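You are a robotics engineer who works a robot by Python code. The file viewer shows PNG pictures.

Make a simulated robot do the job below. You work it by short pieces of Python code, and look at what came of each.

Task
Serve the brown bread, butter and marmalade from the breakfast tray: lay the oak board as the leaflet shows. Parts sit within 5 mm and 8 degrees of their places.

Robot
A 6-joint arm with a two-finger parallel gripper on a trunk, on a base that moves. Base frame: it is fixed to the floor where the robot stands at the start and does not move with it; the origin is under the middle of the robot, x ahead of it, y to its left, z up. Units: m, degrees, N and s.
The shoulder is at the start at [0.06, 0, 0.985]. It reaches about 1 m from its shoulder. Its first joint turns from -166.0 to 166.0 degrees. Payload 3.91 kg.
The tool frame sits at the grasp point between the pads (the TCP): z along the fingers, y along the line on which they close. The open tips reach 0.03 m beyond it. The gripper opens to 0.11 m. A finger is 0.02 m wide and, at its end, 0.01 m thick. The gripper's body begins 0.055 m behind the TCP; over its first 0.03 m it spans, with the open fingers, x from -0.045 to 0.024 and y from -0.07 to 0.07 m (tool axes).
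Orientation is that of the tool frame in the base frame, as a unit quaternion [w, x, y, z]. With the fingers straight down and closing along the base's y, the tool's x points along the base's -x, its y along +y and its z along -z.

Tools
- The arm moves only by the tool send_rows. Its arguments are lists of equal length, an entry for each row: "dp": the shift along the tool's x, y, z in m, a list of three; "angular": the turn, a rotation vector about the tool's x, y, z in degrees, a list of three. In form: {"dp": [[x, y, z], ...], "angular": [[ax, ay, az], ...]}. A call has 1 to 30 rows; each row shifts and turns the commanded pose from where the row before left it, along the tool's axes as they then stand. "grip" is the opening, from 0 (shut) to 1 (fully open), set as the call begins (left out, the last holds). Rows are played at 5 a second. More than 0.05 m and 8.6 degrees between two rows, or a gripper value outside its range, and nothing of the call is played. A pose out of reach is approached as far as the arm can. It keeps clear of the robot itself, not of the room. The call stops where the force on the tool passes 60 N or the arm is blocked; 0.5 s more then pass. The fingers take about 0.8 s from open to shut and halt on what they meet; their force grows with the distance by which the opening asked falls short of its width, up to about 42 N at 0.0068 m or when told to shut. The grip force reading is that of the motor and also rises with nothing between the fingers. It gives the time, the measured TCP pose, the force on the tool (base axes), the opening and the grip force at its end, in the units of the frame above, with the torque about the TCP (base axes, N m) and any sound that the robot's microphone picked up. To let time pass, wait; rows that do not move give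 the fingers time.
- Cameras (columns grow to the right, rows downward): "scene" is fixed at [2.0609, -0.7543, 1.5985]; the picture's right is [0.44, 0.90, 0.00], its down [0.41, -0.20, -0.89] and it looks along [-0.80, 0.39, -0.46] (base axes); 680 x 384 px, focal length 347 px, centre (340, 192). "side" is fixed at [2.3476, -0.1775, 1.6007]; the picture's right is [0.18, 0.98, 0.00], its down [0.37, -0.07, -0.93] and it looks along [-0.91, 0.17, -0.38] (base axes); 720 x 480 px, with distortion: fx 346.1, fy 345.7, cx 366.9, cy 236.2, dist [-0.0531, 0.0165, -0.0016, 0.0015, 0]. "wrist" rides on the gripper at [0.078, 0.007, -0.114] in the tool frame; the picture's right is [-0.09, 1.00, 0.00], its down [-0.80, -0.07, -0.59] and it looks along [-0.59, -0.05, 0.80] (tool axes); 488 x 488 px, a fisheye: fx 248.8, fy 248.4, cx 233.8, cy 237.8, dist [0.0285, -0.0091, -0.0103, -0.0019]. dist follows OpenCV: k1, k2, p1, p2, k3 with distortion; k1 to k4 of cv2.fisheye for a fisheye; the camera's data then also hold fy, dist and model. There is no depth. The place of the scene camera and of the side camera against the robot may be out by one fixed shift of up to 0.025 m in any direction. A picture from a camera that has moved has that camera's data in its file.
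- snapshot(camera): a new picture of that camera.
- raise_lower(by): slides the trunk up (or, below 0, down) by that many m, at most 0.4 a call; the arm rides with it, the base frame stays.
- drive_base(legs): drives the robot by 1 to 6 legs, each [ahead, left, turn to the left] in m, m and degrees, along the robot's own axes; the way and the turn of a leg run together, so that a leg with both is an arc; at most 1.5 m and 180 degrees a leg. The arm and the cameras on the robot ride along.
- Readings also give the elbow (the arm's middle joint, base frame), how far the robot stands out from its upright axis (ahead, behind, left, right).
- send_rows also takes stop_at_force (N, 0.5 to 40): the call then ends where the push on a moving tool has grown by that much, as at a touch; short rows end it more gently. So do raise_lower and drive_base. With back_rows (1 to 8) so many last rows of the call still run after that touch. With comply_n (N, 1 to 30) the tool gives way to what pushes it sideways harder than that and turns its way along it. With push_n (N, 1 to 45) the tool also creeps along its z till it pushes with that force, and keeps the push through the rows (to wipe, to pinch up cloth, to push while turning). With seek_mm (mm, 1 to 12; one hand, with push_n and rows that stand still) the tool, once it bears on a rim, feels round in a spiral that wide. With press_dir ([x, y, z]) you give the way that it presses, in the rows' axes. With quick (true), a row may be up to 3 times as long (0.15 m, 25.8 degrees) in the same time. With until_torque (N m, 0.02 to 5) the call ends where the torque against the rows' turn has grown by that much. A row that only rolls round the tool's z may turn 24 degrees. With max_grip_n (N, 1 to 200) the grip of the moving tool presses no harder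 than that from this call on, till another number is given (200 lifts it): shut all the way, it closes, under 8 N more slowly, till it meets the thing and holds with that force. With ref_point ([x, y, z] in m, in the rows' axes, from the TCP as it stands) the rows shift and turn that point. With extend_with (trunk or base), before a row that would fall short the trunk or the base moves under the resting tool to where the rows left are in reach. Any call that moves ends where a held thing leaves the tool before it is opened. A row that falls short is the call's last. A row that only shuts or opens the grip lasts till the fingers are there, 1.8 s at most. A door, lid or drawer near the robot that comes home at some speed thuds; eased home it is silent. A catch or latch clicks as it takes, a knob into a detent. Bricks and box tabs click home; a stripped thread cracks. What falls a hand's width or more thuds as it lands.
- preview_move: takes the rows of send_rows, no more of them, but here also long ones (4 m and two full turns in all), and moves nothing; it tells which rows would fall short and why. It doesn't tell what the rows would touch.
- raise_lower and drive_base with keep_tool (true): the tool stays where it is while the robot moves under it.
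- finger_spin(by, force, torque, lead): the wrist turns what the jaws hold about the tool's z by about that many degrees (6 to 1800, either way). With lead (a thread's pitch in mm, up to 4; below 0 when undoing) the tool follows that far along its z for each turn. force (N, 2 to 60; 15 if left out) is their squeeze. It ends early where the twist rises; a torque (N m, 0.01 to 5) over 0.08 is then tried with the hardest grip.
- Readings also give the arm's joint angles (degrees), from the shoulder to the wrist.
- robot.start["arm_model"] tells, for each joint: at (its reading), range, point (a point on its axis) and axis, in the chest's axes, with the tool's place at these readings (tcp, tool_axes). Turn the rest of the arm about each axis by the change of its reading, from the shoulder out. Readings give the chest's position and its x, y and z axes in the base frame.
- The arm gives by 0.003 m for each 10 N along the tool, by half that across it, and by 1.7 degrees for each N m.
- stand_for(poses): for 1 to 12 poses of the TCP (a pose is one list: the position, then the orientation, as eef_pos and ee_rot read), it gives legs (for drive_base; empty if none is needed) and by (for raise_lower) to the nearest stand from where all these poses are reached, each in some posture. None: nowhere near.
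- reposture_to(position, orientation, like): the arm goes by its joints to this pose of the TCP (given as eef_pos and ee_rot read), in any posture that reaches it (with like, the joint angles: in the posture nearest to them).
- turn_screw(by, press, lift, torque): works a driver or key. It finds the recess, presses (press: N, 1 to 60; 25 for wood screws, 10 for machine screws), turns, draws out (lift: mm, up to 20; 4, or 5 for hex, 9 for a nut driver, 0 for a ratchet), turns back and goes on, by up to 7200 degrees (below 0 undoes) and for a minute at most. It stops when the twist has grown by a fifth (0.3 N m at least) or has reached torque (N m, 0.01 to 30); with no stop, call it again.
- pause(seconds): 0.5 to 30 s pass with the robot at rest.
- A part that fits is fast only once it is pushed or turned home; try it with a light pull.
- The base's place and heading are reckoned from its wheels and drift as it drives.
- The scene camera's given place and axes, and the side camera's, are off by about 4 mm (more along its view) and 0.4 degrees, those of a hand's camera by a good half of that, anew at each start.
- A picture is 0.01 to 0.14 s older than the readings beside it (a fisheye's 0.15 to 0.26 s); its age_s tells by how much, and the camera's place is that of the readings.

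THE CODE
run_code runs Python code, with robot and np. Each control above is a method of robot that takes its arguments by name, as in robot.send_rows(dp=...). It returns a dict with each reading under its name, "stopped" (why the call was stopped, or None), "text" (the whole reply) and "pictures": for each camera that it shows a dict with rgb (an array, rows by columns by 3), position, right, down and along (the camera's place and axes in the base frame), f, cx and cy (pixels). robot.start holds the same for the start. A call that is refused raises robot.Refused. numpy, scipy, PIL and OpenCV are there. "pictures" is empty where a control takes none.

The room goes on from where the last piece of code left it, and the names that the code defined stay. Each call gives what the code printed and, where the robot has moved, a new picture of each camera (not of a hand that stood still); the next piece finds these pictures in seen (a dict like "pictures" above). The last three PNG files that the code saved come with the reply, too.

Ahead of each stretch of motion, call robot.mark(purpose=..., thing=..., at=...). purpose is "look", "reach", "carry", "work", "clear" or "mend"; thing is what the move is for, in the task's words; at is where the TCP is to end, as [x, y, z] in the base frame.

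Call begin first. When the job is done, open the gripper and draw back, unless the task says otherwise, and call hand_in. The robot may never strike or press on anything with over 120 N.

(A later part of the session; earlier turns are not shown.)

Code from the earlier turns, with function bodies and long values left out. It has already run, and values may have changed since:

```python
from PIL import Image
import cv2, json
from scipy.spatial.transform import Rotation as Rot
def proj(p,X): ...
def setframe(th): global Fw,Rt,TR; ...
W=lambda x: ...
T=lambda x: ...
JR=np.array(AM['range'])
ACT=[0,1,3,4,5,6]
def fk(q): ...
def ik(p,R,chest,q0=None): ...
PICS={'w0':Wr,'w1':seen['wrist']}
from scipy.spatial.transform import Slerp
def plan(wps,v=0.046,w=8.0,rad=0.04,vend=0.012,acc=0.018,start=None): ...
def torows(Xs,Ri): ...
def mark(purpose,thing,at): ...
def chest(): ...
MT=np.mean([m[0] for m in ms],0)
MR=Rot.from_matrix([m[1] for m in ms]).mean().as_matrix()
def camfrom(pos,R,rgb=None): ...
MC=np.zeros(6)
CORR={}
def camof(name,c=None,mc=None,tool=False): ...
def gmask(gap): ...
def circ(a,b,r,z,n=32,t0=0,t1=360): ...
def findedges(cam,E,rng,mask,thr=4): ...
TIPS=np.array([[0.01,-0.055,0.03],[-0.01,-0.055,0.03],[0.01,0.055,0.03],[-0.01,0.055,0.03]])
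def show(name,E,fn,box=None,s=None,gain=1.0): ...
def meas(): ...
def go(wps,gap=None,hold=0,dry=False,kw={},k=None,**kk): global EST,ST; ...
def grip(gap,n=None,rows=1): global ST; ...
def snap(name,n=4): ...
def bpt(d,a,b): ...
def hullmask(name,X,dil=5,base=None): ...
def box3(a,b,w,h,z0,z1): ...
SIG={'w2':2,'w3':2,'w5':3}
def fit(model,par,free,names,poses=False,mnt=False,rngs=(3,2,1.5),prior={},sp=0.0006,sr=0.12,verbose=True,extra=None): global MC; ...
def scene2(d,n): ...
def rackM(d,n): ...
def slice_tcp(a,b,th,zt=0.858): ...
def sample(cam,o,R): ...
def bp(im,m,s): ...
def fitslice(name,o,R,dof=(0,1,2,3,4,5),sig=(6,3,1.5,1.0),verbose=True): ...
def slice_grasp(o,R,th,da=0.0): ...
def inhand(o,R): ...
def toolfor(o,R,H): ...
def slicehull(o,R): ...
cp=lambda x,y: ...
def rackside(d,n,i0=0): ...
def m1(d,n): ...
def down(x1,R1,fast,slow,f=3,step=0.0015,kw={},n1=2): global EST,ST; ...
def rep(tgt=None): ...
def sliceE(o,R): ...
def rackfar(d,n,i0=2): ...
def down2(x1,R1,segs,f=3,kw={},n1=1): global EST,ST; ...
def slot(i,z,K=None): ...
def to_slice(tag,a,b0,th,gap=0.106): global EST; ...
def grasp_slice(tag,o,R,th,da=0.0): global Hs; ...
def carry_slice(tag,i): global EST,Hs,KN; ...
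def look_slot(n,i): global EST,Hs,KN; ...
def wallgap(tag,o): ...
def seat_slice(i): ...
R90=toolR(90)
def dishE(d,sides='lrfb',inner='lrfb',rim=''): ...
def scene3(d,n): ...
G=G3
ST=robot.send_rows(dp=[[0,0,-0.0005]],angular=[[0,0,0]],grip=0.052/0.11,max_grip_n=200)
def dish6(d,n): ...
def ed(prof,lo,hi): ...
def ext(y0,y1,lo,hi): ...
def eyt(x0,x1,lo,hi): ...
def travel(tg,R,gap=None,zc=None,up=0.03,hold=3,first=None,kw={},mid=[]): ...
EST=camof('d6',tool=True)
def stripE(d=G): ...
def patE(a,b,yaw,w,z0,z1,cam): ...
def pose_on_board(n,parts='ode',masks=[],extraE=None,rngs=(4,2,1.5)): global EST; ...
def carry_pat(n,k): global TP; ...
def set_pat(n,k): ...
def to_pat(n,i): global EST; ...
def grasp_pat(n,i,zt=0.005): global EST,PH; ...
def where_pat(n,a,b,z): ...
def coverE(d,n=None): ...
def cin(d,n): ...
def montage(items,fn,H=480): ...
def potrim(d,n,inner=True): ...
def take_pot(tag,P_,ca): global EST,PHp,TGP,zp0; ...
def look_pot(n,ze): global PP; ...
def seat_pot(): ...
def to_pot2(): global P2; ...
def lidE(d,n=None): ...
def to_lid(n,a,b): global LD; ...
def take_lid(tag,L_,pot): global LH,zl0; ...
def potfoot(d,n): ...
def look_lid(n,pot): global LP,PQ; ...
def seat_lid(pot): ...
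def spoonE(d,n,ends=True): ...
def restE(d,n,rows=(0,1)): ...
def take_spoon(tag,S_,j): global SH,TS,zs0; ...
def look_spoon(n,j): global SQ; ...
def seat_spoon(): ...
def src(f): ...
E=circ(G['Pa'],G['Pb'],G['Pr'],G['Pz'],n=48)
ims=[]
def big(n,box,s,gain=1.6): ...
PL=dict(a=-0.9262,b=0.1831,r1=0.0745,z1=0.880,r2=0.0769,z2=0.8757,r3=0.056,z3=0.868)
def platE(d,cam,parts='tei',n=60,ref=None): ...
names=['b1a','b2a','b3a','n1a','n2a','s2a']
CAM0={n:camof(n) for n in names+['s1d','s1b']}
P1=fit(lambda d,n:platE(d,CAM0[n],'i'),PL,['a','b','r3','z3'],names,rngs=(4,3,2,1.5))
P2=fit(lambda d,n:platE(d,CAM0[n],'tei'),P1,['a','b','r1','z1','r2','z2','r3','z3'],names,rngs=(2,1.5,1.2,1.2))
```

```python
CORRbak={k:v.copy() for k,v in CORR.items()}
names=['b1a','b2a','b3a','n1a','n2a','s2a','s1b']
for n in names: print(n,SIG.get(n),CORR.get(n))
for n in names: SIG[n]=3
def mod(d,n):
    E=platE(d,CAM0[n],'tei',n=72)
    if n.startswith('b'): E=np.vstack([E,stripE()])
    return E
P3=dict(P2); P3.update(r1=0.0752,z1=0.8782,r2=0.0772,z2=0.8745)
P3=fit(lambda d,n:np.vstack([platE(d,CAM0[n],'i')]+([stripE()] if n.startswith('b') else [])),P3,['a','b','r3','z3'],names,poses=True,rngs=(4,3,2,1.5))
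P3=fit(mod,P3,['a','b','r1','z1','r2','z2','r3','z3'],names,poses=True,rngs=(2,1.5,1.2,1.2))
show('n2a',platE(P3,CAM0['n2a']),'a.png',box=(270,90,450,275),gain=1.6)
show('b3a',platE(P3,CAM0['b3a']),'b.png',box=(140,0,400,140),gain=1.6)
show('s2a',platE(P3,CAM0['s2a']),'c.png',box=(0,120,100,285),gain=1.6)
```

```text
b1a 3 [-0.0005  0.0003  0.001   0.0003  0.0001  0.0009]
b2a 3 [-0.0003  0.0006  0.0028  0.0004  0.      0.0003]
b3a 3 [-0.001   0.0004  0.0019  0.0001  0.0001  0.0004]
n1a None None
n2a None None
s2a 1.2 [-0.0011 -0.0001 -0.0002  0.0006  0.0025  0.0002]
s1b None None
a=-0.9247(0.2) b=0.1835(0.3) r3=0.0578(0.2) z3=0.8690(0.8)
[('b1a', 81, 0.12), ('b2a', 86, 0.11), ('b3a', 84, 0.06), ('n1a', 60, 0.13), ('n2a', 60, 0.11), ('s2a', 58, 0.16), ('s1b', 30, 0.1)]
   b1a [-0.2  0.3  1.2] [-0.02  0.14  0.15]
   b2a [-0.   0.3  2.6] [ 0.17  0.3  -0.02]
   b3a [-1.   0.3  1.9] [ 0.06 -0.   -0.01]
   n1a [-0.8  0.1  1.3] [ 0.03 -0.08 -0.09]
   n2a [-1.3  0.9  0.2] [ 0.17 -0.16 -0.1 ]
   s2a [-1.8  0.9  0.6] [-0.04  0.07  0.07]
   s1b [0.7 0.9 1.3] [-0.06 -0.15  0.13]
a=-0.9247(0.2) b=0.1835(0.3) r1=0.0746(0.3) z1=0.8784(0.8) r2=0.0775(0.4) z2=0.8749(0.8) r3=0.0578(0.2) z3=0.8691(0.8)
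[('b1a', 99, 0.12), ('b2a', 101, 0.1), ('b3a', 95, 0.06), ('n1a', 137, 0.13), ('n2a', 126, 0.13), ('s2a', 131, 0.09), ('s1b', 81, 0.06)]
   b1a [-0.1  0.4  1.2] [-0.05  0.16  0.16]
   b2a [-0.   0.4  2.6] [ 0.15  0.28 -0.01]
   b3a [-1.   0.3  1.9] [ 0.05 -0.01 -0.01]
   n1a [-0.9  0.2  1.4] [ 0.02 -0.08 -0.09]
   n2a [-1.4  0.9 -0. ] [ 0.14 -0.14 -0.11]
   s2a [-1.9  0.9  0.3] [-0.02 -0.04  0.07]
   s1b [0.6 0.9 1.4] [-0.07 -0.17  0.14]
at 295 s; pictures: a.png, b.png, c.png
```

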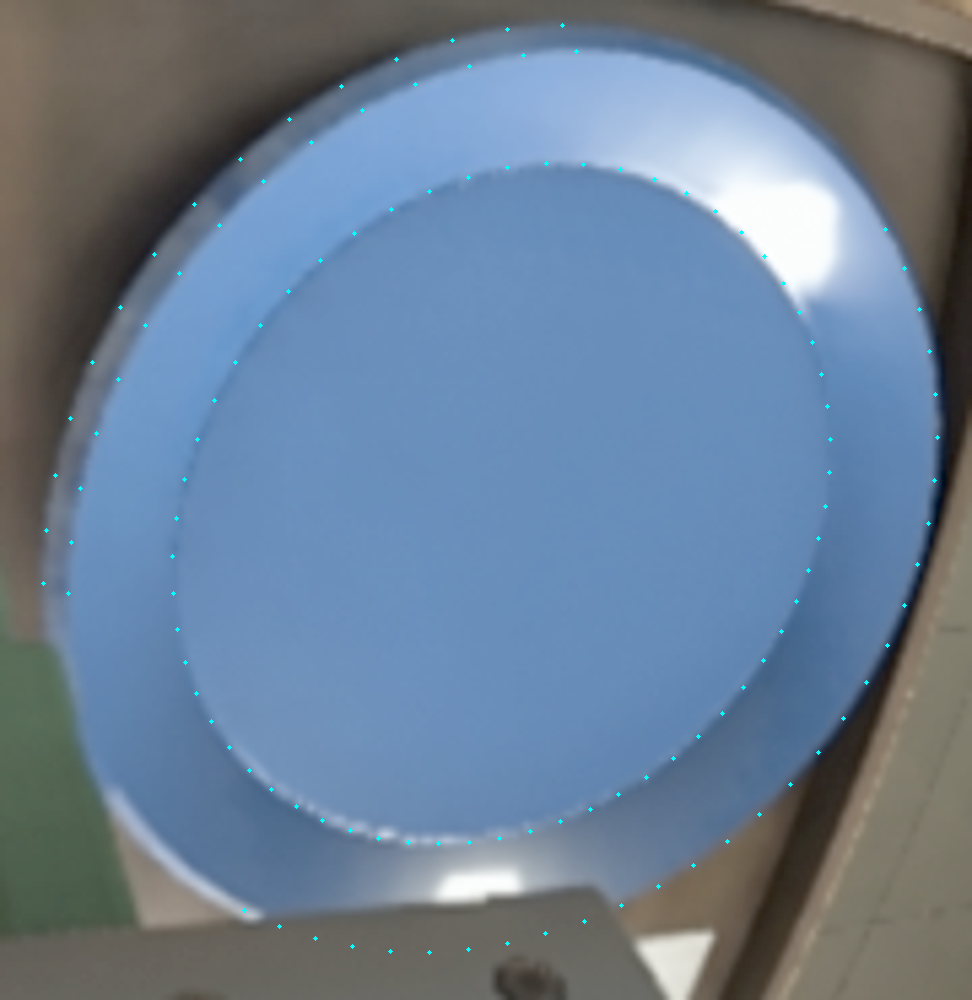

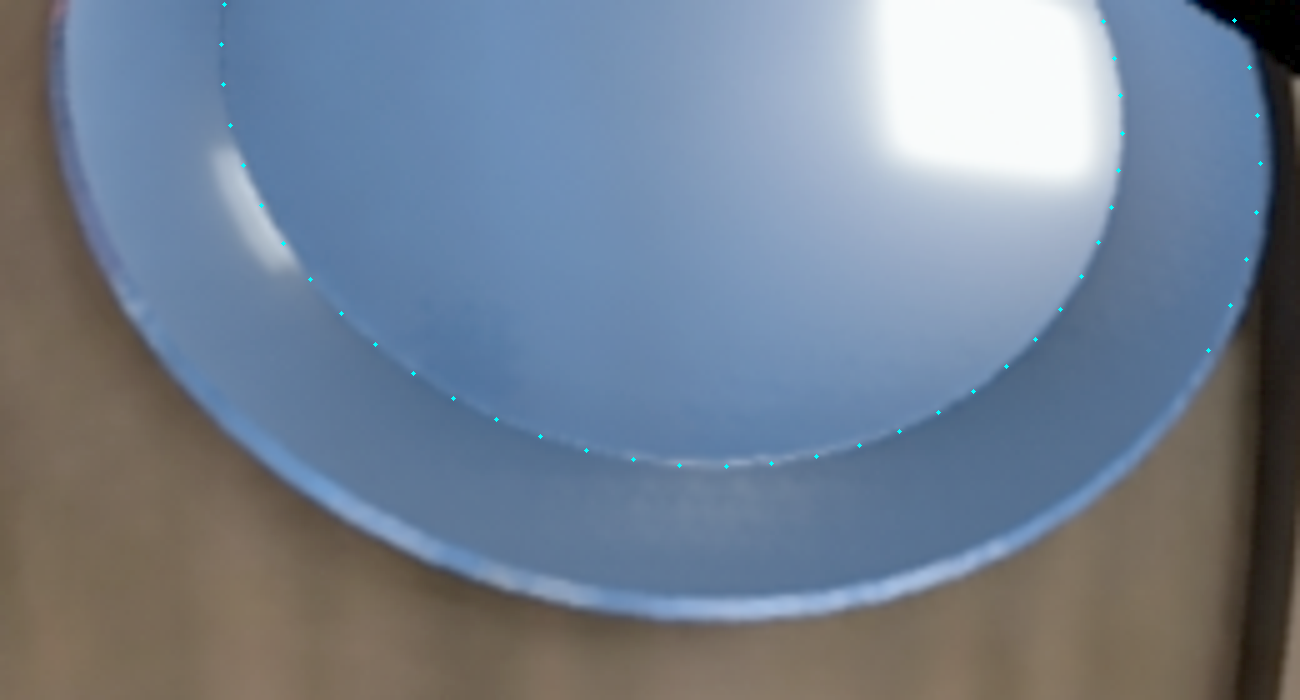

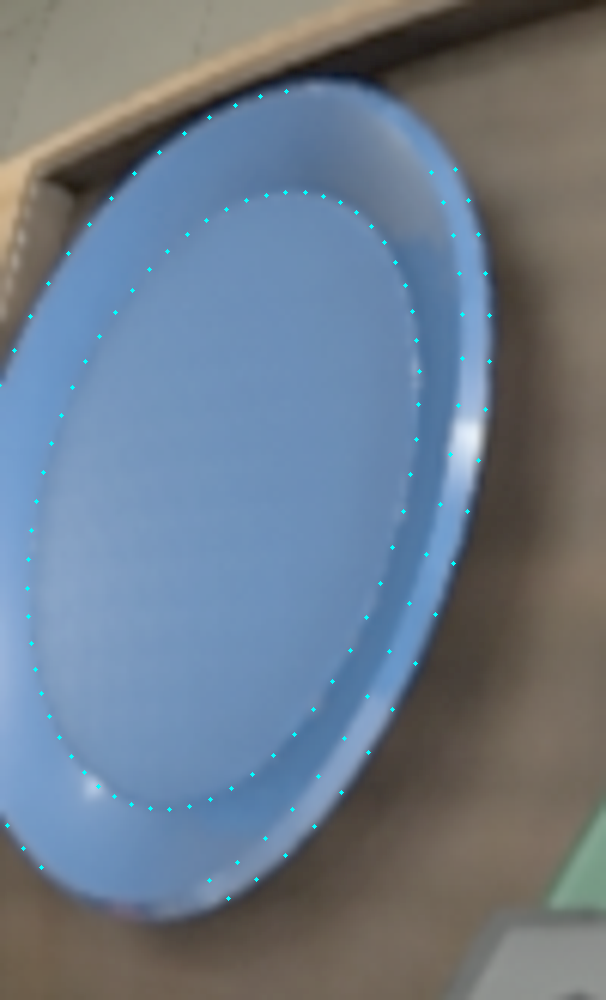

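```python
PL=dict(P3)
print(JR, ACT, np.array(ST['joint angles']).round(1))
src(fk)
def rimR(psi,phi,side=1):
    # psi: where the hand stands, 0 = front, 90 = left ; phi: fingers below horizontal; side=+1: tool y up
    o=np.array([-np.sin(np.radians(psi)),-np.cos(np.radians(psi)),0]); c,s=np.cos(np.radians(phi)),np.sin(np.radians(phi))
    z=-o*c-np.array([0,0,s]); y=side*(-o*s+np.array([0,0,c])); x=np.cross(y,z); return np.c_[x,y,z],o
def rimpose(cen,zmid,psi,phi,d=0.011,side=1):
    R,o=rimR(psi,phi,side); e=np.r_[cen,zmid]+o*0.076; return e-R[:,2]*(0.03-d),R
REC=np.array(bpt(G,G['c1a'],G['c1b']))[:2]; print(REC)
q0=np.array(ST['joint angles'])
def track(poses,q):
    out=[];x0,R0=poses[0]
    for x1,R1 in poses[1:]:
        sl=Slerp([0,1],Rot.from_matrix([R0,R1])); em=0
        for t in np.linspace(0,1,13)[1:]:
            q,e=ik(W(x0+(x1-x0)*t),TR@sl(t).as_matrix(),chest(),q); em=max(em,e)
        out.append((q[ACT].round(0),round(em,1))); x0,R0=x1,R1
    return out
for side in (1,-1):
  for psi in (0,30,45,60,75,90):
    A=rimpose([PL['a'],PL['b']],0.8766,psi,37,side=side); B=rimpose(REC,0.886,psi,29,side=side)
    print(side,psi,A[1][:,0].round(2),track([EST,(np.array([-0.7,0.2,1.05]),R90),A,B],q0)[1:])
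```

```text
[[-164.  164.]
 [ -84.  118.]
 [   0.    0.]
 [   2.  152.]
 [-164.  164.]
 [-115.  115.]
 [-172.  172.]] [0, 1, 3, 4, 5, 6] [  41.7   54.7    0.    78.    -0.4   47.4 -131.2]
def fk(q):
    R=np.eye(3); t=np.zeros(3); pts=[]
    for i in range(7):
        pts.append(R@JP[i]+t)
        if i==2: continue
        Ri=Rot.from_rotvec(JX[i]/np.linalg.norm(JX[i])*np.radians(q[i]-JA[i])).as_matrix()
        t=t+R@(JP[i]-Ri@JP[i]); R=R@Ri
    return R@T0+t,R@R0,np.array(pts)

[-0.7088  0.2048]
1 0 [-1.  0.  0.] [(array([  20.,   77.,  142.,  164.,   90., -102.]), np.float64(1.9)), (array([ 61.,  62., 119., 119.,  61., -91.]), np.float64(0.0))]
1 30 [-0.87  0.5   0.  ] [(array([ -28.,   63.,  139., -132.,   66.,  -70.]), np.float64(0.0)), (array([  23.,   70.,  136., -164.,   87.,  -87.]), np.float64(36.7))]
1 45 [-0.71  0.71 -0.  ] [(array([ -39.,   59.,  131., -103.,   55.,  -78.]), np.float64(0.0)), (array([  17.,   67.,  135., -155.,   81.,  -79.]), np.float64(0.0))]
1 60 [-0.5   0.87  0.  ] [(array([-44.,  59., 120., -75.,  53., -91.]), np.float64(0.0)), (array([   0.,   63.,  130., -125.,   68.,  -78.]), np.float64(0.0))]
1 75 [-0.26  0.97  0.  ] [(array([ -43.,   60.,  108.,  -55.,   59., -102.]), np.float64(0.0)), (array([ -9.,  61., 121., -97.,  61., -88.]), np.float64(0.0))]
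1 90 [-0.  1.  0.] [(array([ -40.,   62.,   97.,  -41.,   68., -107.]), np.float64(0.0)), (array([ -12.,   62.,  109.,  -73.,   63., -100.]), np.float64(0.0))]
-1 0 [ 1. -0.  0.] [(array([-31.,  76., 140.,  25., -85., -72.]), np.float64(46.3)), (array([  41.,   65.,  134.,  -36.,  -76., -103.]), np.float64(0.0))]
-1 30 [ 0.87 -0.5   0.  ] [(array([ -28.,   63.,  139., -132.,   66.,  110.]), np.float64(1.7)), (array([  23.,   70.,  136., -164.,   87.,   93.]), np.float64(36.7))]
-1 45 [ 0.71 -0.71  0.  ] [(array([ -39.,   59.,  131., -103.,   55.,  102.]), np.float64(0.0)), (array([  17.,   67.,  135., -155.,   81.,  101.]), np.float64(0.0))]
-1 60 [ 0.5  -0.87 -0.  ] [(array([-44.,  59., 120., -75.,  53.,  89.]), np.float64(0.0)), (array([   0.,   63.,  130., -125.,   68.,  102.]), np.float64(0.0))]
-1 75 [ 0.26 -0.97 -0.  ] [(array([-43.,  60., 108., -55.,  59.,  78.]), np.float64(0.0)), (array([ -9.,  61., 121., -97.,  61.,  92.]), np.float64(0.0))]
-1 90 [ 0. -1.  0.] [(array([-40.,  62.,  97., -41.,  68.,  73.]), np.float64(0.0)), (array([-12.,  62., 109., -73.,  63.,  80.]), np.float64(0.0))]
at 295 s; pictures: none, as the robot has not moved
```

```python
ptc=camfrom(MT+MC[:3],Rot.from_rotvec(MC[3:]).as_matrix()@MR)
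def toolplane(n,x,fn=None,y0=-0.08,y1=0.08,z0=-0.075,z1=0.05,s=7000,gain=1.6):
    Y,Z=np.meshgrid(np.arange(y0,y1,1/s),np.arange(z1,z0,-1/s))
    uv=proj(ptc,np.dstack([np.full_like(Y,x),Y,Z])).astype(np.float32)
    im=cv2.remap(PICS[n]['rgb'],uv[...,0],uv[...,1],cv2.INTER_CUBIC); im=(255*(im/255.)**(1/gain)).astype(np.uint8).copy()
    for y in np.arange(np.ceil(y0/.01)*.01,y1,.01):
        cv2.putText(im,'%d'%round(y*1000),(int((y-y0)*s)-10,12),0,0.4,(0,255,255),1)
        for z in np.arange(np.ceil(z0/.01)*.01,z1,.01): cv2.drawMarker(im,(int(round((y-y0)*s)),int(round((z1-z)*s))),(0,255,255),cv2.MARKER_CROSS,7,1)
    for z in np.arange(np.ceil(z0/.01)*.01,z1,.01): cv2.putText(im,'%d'%round(z*1000),(0,int((z1-z)*s)+4),0,0.4,(0,255,255),1)
    if fn: Image.fromarray(im).save(fn)
    return im
print(PICS['b3a']['st']['finger_gap'],PICS['s1b']['st']['finger_gap'],TIPS)
toolplane('b3a',0.01,'a.png'); toolplane('b3a',0.024,'b.png',z0=-0.11,z1=0.0)
snap('n2d'); toolplane('n2d',0.01,'c.png');
```

```text
0.0361 0.097 [[ 0.01  -0.055  0.03 ]
 [-0.01  -0.055  0.03 ]
 [ 0.01   0.055  0.03 ]
 [-0.01   0.055  0.03 ]]
at 295 s; pictures: a.png, b.png, c.png
```

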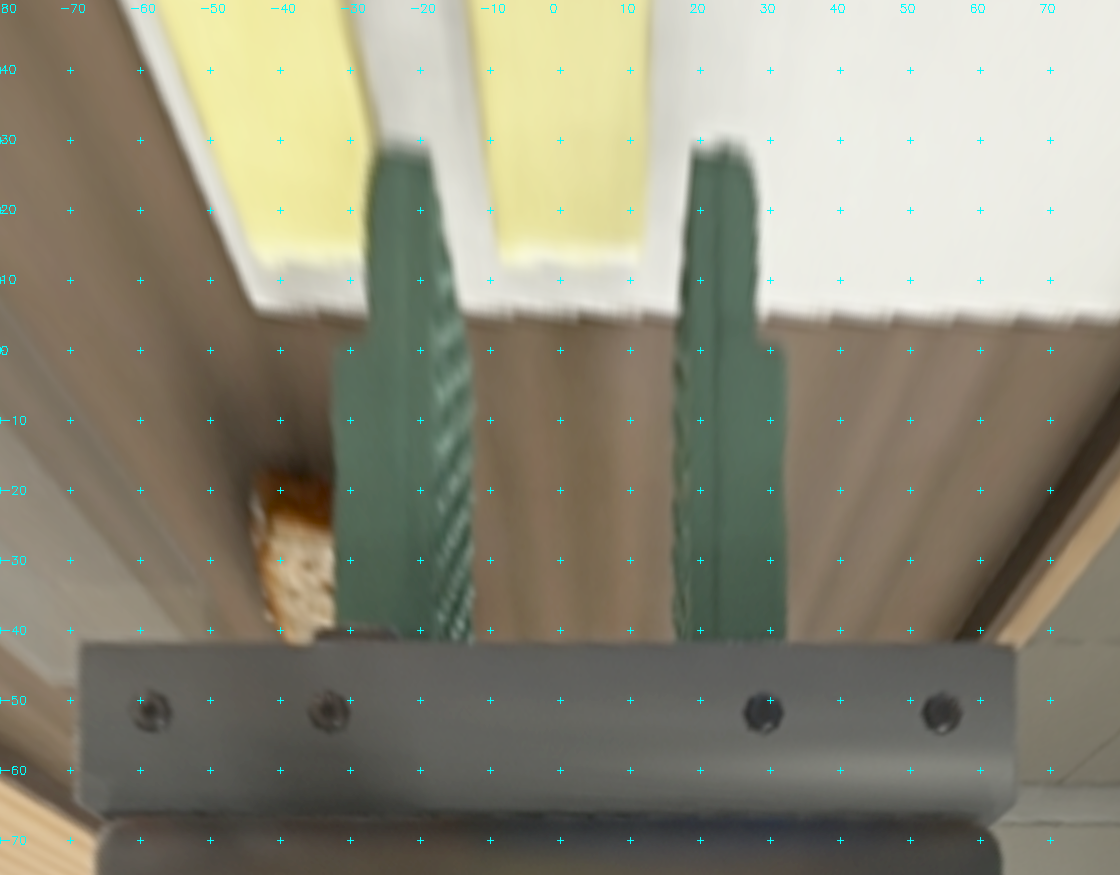

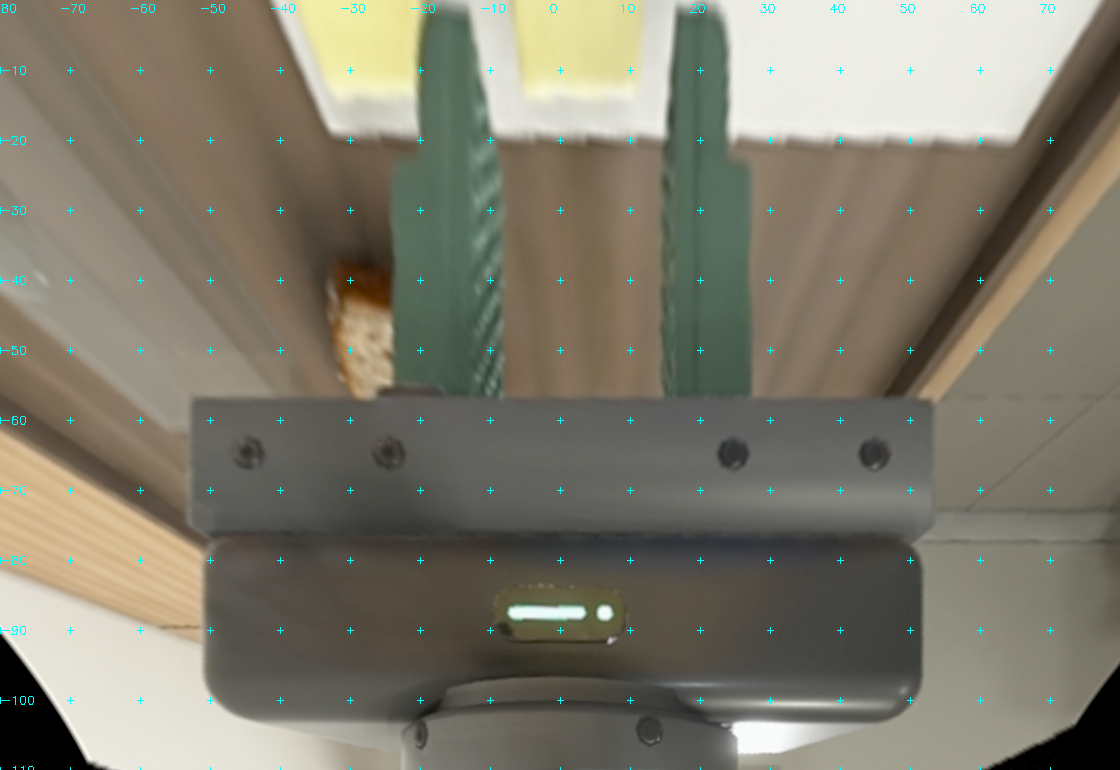

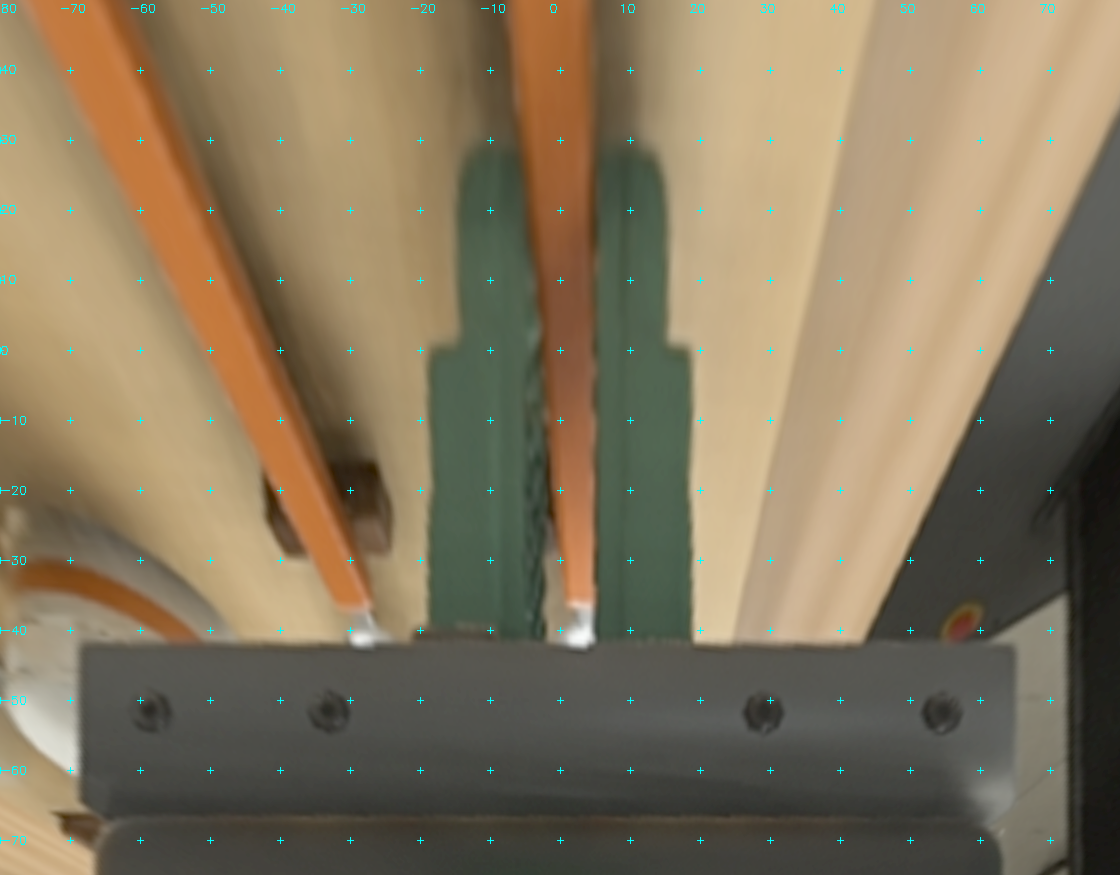

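```python
def hmap(X,plate=(PL['a'],PL['b'],0.0)):
    a,b=X[:,0],X[:,1]; h=np.where(b>0.055,0.85,0.0)
    def box(a0,a1,b0,b1,z):
        nonlocal h; h=np.where((a>a0)&(a<a1)&(b>b0)&(b<b1),np.maximum(h,z),h)
    box(-1.337,-0.822,0.083,0.5,0.8588)
    box(-1.337,-1.323,0.083,0.5,0.873); box(-0.838,-0.822,0.083,0.5,0.873); box(-1.337,-0.822,0.083,0.098,0.873); box(-1.337,-0.822,0.485,0.5,0.873)
    box(-0.8035,-0.415,0.115,0.413,0.8697); box(-0.795,-0.627,0.296,0.404,0.93); box(-0.58,-0.44,0.26,0.40,0.932); box(-0.575,-0.44,0.14,0.225,0.888)
    box(-1.195,-1.094,0.268,0.33,0.872); box(-1.062,-1.032,0.255,0.285,0.871); box(-0.945,-0.875,0.28,0.34,0.868)
    if plate is not None:
        r=np.hypot(a-plate[0],b-plate[1]); h=np.where(r<0.0778,np.maximum(h,plate[2]+np.interp(r,[0.058,0.0746,0.0778],[0.869,0.8784,0.875])),h)
    return h
def gpts(gap,hw=0.056):
    f=[[x,s*(gap/2+y),z] for x in(-.01,0,.01) for s in(-1,1) for y,z in[(0,.03),(.01,.03),(.01,.015),(.014,0),(.014,-.02),(.014,-.05)]]
    bd=[[x,y,z] for x in(-.045,-.01,.024) for y in np.linspace(-hw,hw,5) for z in(-.055,-.085,-.11)]
    cm=[[x,y,z] for x in(.06,.10) for y in(-.025,.03) for z in(-.095,-.135)]
    return np.array(f),np.array(bd+cm)
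def clear(Xs,Ri,gap,hw=0.056,**k):
    f,bd=gpts(gap,hw); out=[]
    for x,R in zip(Xs,Ri):
        A=x+f@R.T; B=x+bd@R.T; out.append([(A[:,2]-hmap(A,**k)).min(),(B[:,2]-hmap(B,**k)).min()])
    print('finger',(np.array(out)[:,0]*1000).round().astype(int).tolist()); print('body  ',(np.array(out)[:,1]*1000).round().astype(int).tolist())
PHI=32
def pinch(cen,z2,phi=PHI,d=0.012,gap=0.011,under=0.0012,psi=90):
    R,o=rimR(psi,phi,1); e=np.r_[cen,z2]+o*PL['r2']
    return e+R[:,1]*(gap/2-under)-R[:,2]*(0.03-d),R
xg,Rg=pinch([PL['a'],PL['b']],PL['z2']); print(xg)
xpre=xg-Rg[:,2]*0.028+[0,0,0.002]
x=EST[0]
WP=[(x+[0,0,0.035],EST[1],0.012),([x[0]-0.04,x[1],0.985],None,0.04),([xpre[0]+0.03,xpre[1],0.99],Rg,0.06),([xpre[0],xpre[1],xpre[2]+0.035],Rg,0.015),(xpre,Rg)]
Xs,Ri,Q=go(WP,dry=True); clear(Xs,Ri,0.025,hw=0.07)
clear([xg],[Rg],0.011,plate=None); clear([xg],[Rg],0.011,hw=0.07,plate=None)
print(Q[:,ACT].round(0))
dp,an=torows(Xs,Ri); print(robot.preview_move(dp=dp,angular=an)['text'])
```

```text
[-1.0152  0.1835  0.8881]
rows 18 max err 0.0 max step [7. 4. 6. 7. 4. 5.] min [ -43.   40.   78.  -41.   47. -131.] max [  42.   63.  108.   -0.   79. -103.] end [ -43.   63.   93.  -40.   76. -108.]
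finger [-11, 10, 39, 60, 66, 80, 80, 79, 79, 79, 76, 77, 82, 84, 85, 68, 47, 24, 11]
body   [74, 95, 123, 143, 148, 144, 136, 129, 118, 115, 109, 104, 97, 105, 102, 81, 51, 28, 16]
finger [0]
body   [11]
finger [0]
body   [-1]
[[  42.   55.   78.   -0.   47. -131.]
 [  42.   53.   78.   -0.   49. -131.]
 [  40.   49.   80.   -3.   51. -130.]
 [  35.   45.   85.  -10.   51. -128.]
 [  29.   42.   91.  -16.   49. -124.]
 [  23.   41.   96.  -23.   48. -119.]
 [  16.   40.  101.  -29.   49. -114.]
 [  10.   40.  104.  -34.   50. -109.]
 [   2.   40.  106.  -37.   53. -106.]
 [  -5.   41.  107.  -39.   56. -104.]
 [ -12.   42.  108.  -40.   60. -103.]
 [ -19.   44.  107.  -41.   65. -104.]
 [ -26.   46.  105.  -41.   69. -105.]
 [ -32.   48.  103.  -41.   73. -108.]
 [ -38.   50.  100.  -41.   78. -111.]
 [ -41.   54.   96.  -40.   79. -112.]
 [ -43.   59.   94.  -39.   78. -110.]
 [ -43.   61.   93.  -39.   77. -109.]
 [ -43.   63.   93.  -40.   76. -108.]]
every row is in reach
at 295 s; pictures: scene, wrist, side
```

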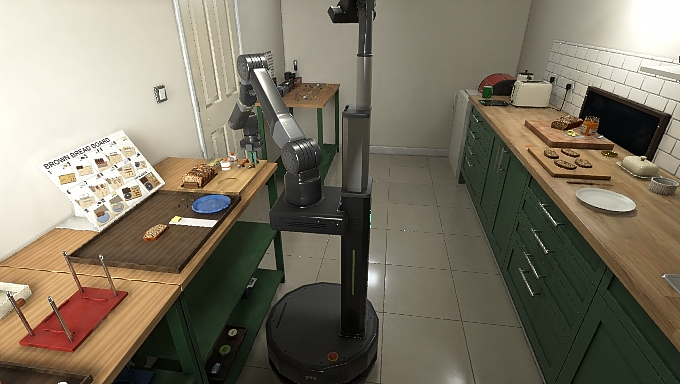

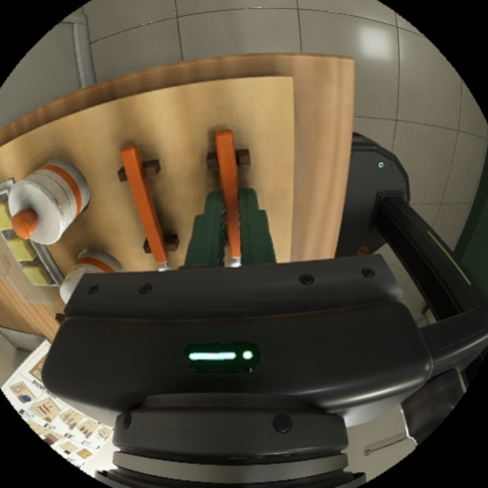

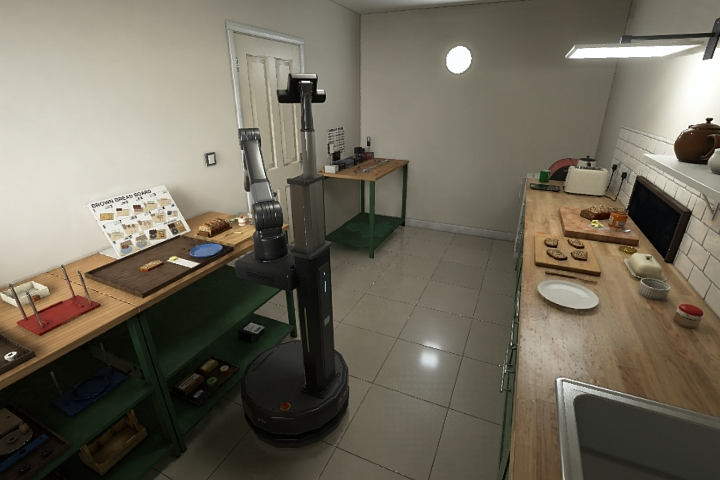

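```python
mark('clear','spoon',EST[0]+[0,0,0.035])
grip(0.020,n=200)
mark('reach','plate',xg)
go(WP,hold=3)
snap('pl1'); SIG['pl1']=3
CAM0['pl1']=camof('pl1')
show('pl1',np.vstack([platE(PL,CAM0['pl1']),stripE()]),'a.png',box=(0,0,488,300),gain=1.4)
```

```text
t 295.9 meas [-0.4907  0.1572  0.9076] err mm [1.  0.2 0.7] deg [0.2  0.07 0.09] F [ 0.3 -0.5  0.3] M [-0.01  0.    0.  ] gap 0.02 gf 0.1 stopped 
   > mean force: [-0.15, 0.02, 0.18]
t 301.0 meas [-1.0385  0.1814  0.905 ] err mm [ 0.4 -2.1  0.1] deg [0.   0.19 0.06] F [-0.2 -0.8  0.1] M [0.04 0.01 0.  ] gap 0.02 gf 0.0 stopped 
   > mean force: [0.01, -0.14, 0.03]
at 301 s; pictures: scene, wrist, side, a.png
```

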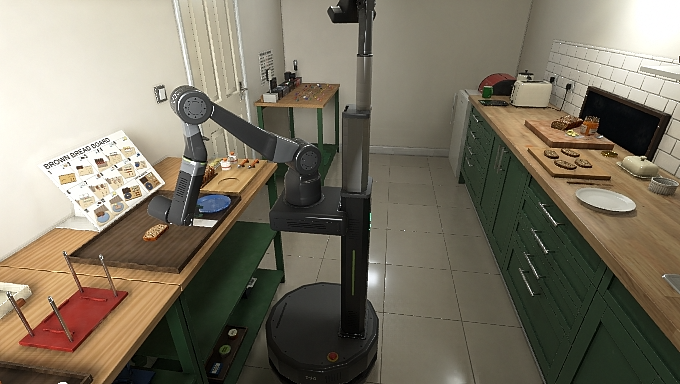

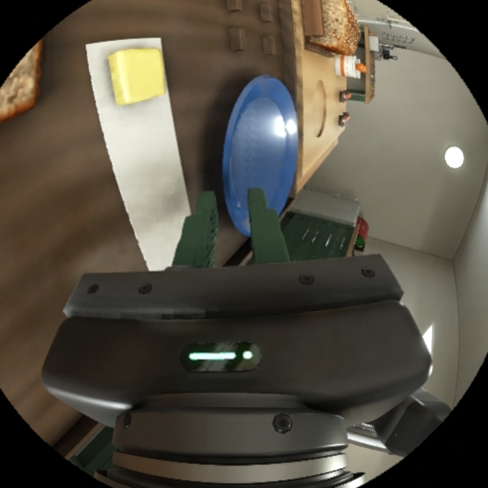

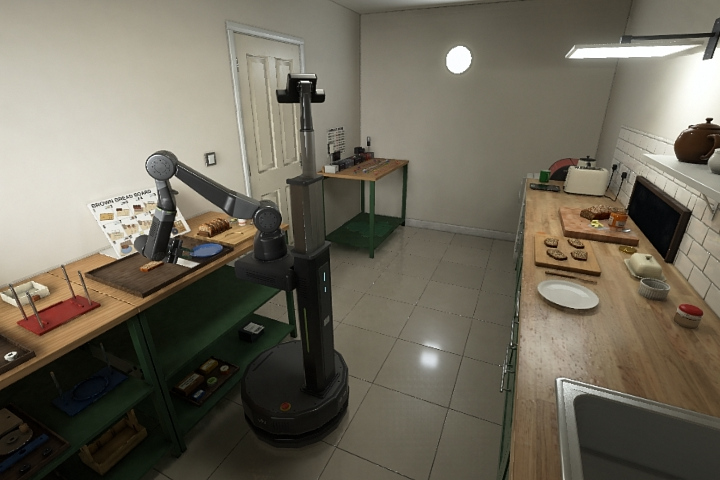

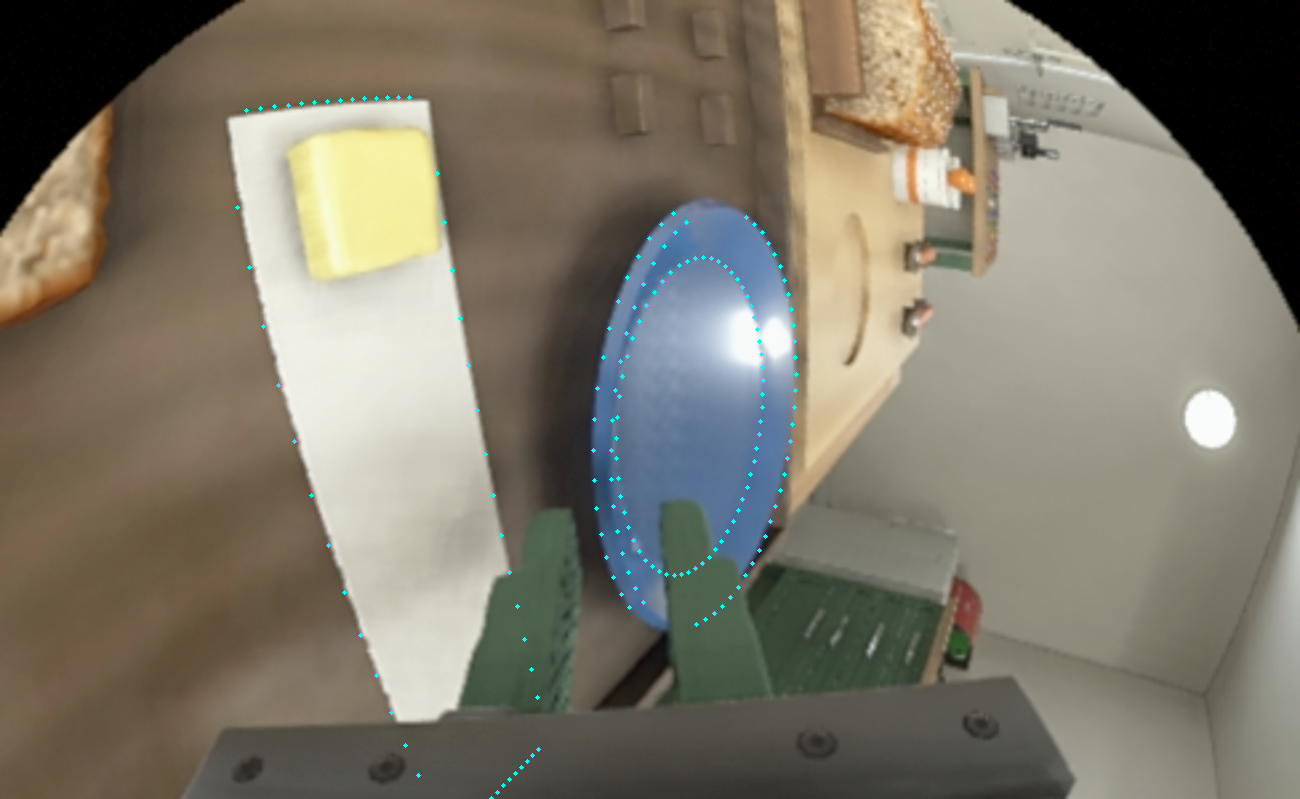

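```python
names=['b1a','b2a','b3a','n1a','n2a','s2a','s1b','pl1']
def mod(d,n):
    E=platE(d,CAM0[n],'tei',n=72)
    if n=='pl1':
        Ei=circ(d['a'],d['b'],d['r3'],d['z3'],n=48,t0=-100,t1=70)
        E=np.vstack([platE(d,CAM0[n],'te',n=96),Ei])
    if n.startswith('b') or n in('pl1','s2a','s1b'): E=np.vstack([E,stripE()])
    return E
fit(lambda d,n:mod(d,n),PL,[],['pl1'],poses=True,rngs=(3,2,1.5))
P4=fit(mod,PL,['a','b','r1','z1','r2','z2','r3','z3'],names,poses=True,rngs=(2,1.5,1.2,1.2))
show('pl1',mod(P4,'pl1'),'a.png',box=(70,20,320,280),gain=1.4)
print(camof('pl1',tool=True)[0],EST[0],meas()[0])
```

```text
[('pl1', 160, 0.15)]
   pl1 [-1.7  0.6  1.5] [-0.02  0.1  -0.15]
a=-0.9246(0.2) b=0.1836(0.2) r1=0.0748(0.1) z1=0.8783(0.2) r2=0.0778(0.2) z2=0.8749(0.3) r3=0.0580(0.1) z3=0.8690(0.2)
[('b1a', 99, 0.12), ('b2a', 101, 0.1), ('b3a', 94, 0.06), ('n1a', 137, 0.13), ('n2a', 126, 0.12), ('s2a', 161, 0.1), ('s1b', 101, 0.08), ('pl1', 157, 0.13)]
   b1a [-0.2  0.4  1.3] [-0.05  0.09  0.16]
   b2a [-0.1  0.5  2.7] [0.11 0.18 0.02]
   b3a [-1.1  0.5  1.9] [-0.02 -0.05  0.03]
   n1a [-0.6  0.6  1.6] [-0.   -0.08 -0.07]
   n2a [-1.1  1.3  0.2] [ 0.12 -0.15 -0.09]
   s2a [-2.5  1.   1. ] [-0.03  0.01  0.15]
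   s1b [0.1 1.2 1.7] [-0.05 -0.17  0.11]
   pl1 [-1.6  0.7  1.3] [-0.03  0.05 -0.12]
[-1.0402  0.1829  0.9062] [-1.0387  0.1823  0.905 ] [-1.0385  0.1814  0.905 ]
at 301 s; pictures: a.png
```

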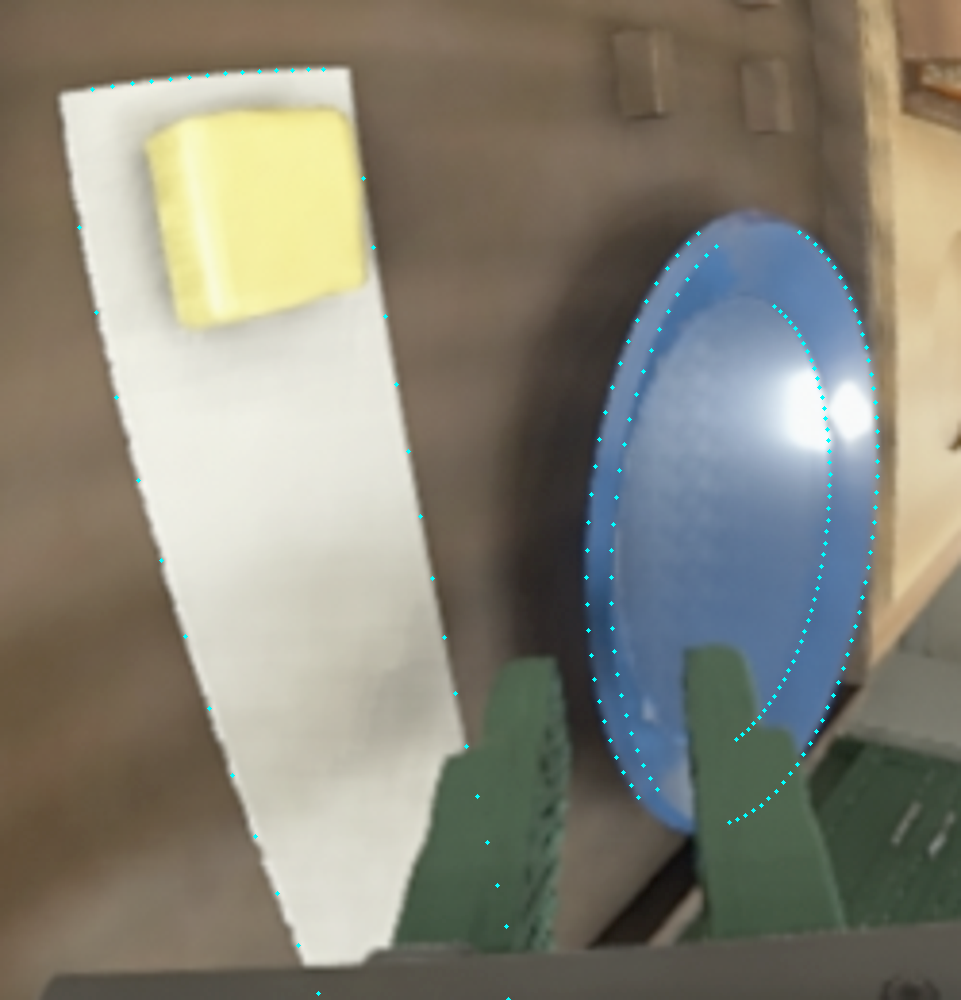

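```python
PL=dict(P4); EST=camof('pl1',tool=True)
xg,Rg=pinch([PL['a'],PL['b']],PL['z2'],d=0.0125,gap=0.012,under=0.0012); print(xg)
mark('reach','plate',xg)
go([(xg-Rg[:,2]*0.016,Rg,0.004),(xg,Rg)],gap=0.012,kw=dict(stop_at_force=2.5),k=0.3,hold=2)
snap('pl2'); SIG['pl2']=3; CAM0['pl2']=camof('pl2')
def platv(d,cam,ref=None):
    return np.vstack([platE(d,cam,'te',n=96,ref=ref),circ(d['a'],d['b'],d['r3'],d['z3'],n=48,t0=-100,t1=70)])
fit(lambda d,n:np.vstack([platv(d,CAM0[n]),stripE()]),PL,[],['pl2'],poses=True,rngs=(3,2,1.5))
show('pl2',np.vstack([platv(PL,CAM0['pl2']),stripE()]),'a.png',box=(70,20,320,280),gain=1.4)
x,R=camof('pl2',tool=True); print(x, 'rim lower edge in tool',R.T@(np.array([PL['a']-PL['r2'],PL['b'],PL['z2']])-x),'upper',R.T@(np.array([PL['a']-PL['r1'],PL['b'],PL['z1']])-x))
```

```text
[-1.0147  0.1836  0.8883]
t 303.1 meas [-1.0135  0.1806  0.8881] err mm [ 1.1 -3.  -0.2] deg [-0.12 -0.04  0.45] F [-1.1 -1.2  1.9] M [-0.02 -0.06  0.  ] gap 0.0122 gf 0.0 stopped stopped in row 5: the force on the tool changed by as much as was asked; th
   > mean force: [-0.07, 0.25, 0.98]

[('pl2', 143, 0.18)]
   pl2 [-0.3  2.1  0.4] [-0.13 -0.09  0.25]
[-1.0138  0.1827  0.8884] rim lower edge in tool [ 0.0009 -0.0054  0.0169] upper [ 0.0008 -0.001   0.0176]
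at 303 s; pictures: scene, wrist, side, a.png
```

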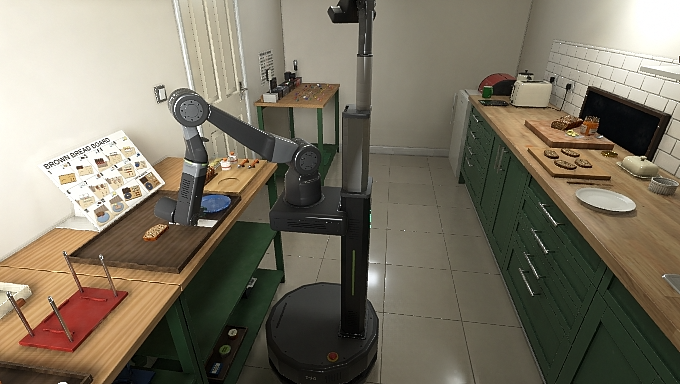

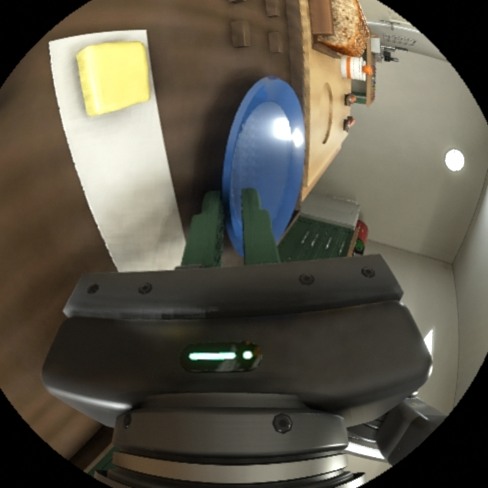

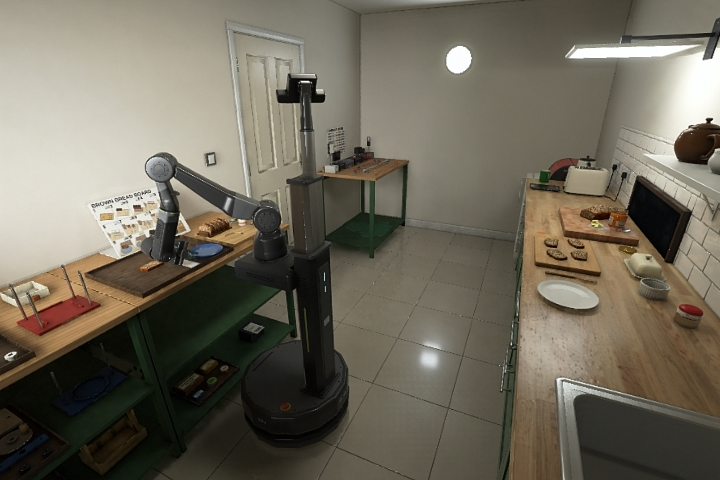

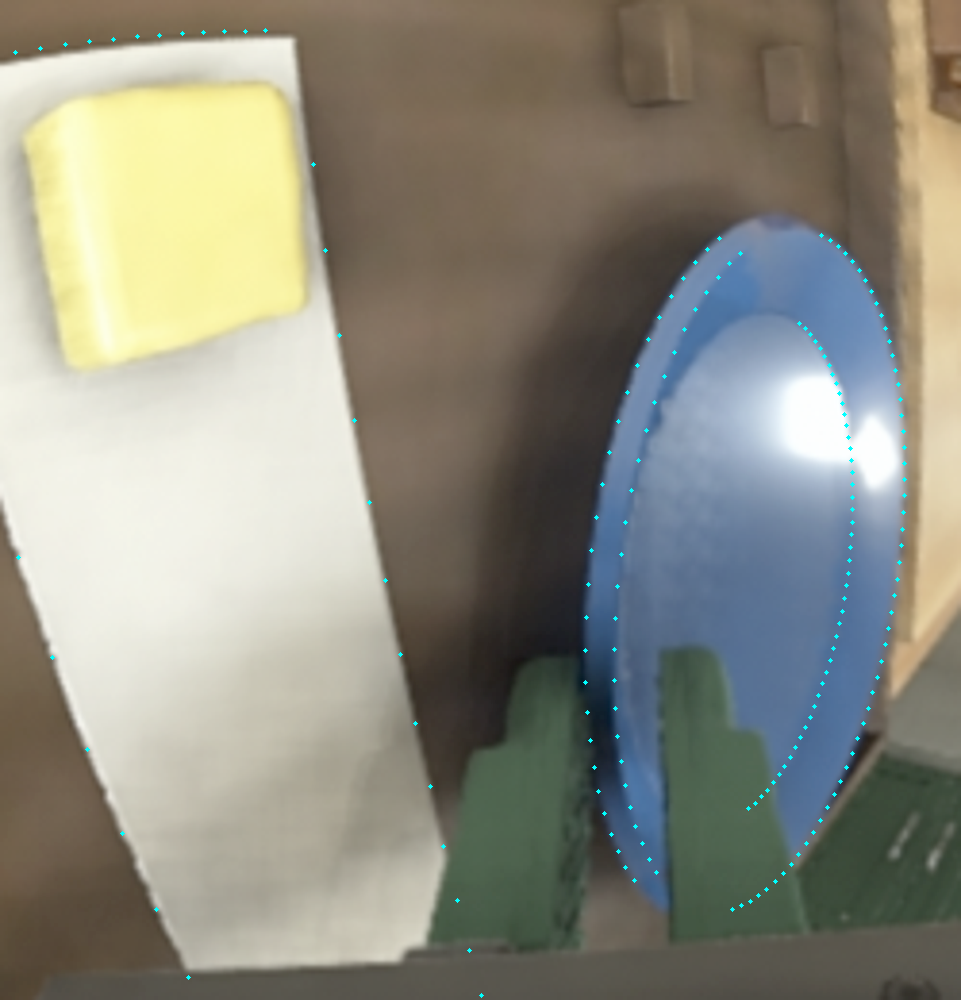

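```python
Pq=fit(lambda d,n:np.vstack([platv(d,CAM0[n]),stripE()]),PL,['a','b'],['pl2'],poses=True,rngs=(4,3,2,1.5))
EST=camof('pl2',tool=True)
grip(0,n=200,rows=2)
snap('pl3')
F0=T(ST['ft_force'])
mark('carry','plate',[REC[0]-0.09,REC[1],0.897])
if 0.0005<ST['finger_gap']<0.007:
    x=EST[0]; R1,_=rimR(90,29,1)
    go([(x+[0,0,0.035],R1)],hold=3,v=0.02)
    snap('pl4')
```

```text
a=-0.9243(0.3) b=0.1839(0.5)
[('pl2', 144, 0.14)]
   pl2 [-0.7  2.9  0.9] [-0.09  0.07  0.  ]
t 303.9 meas [-1.0131  0.1815  0.8886] err mm [ 1.1 -2.  -0.4] deg [-0.   -0.98  0.07] F [-0.1  1.5  2.5] M [-0.01 -0.49  0.06] gap 0.0044 gf 42.0 stopped 
   > mean force: [0.32, 0.05, 1.98]
t 305.4 meas [-1.0134  0.1804  0.9228] err mm [ 0.9 -3.1 -1.2] deg [ 0.13 -0.08 -0.08] F [-0.3 -0.2 -3.4] M [0.03 0.27 0.01] gap 0.0043 gf 42.2 stopped 
   > mean force: [0.47, -0.04, -2.75]
at 305 s; pictures: scene, wrist, side
```

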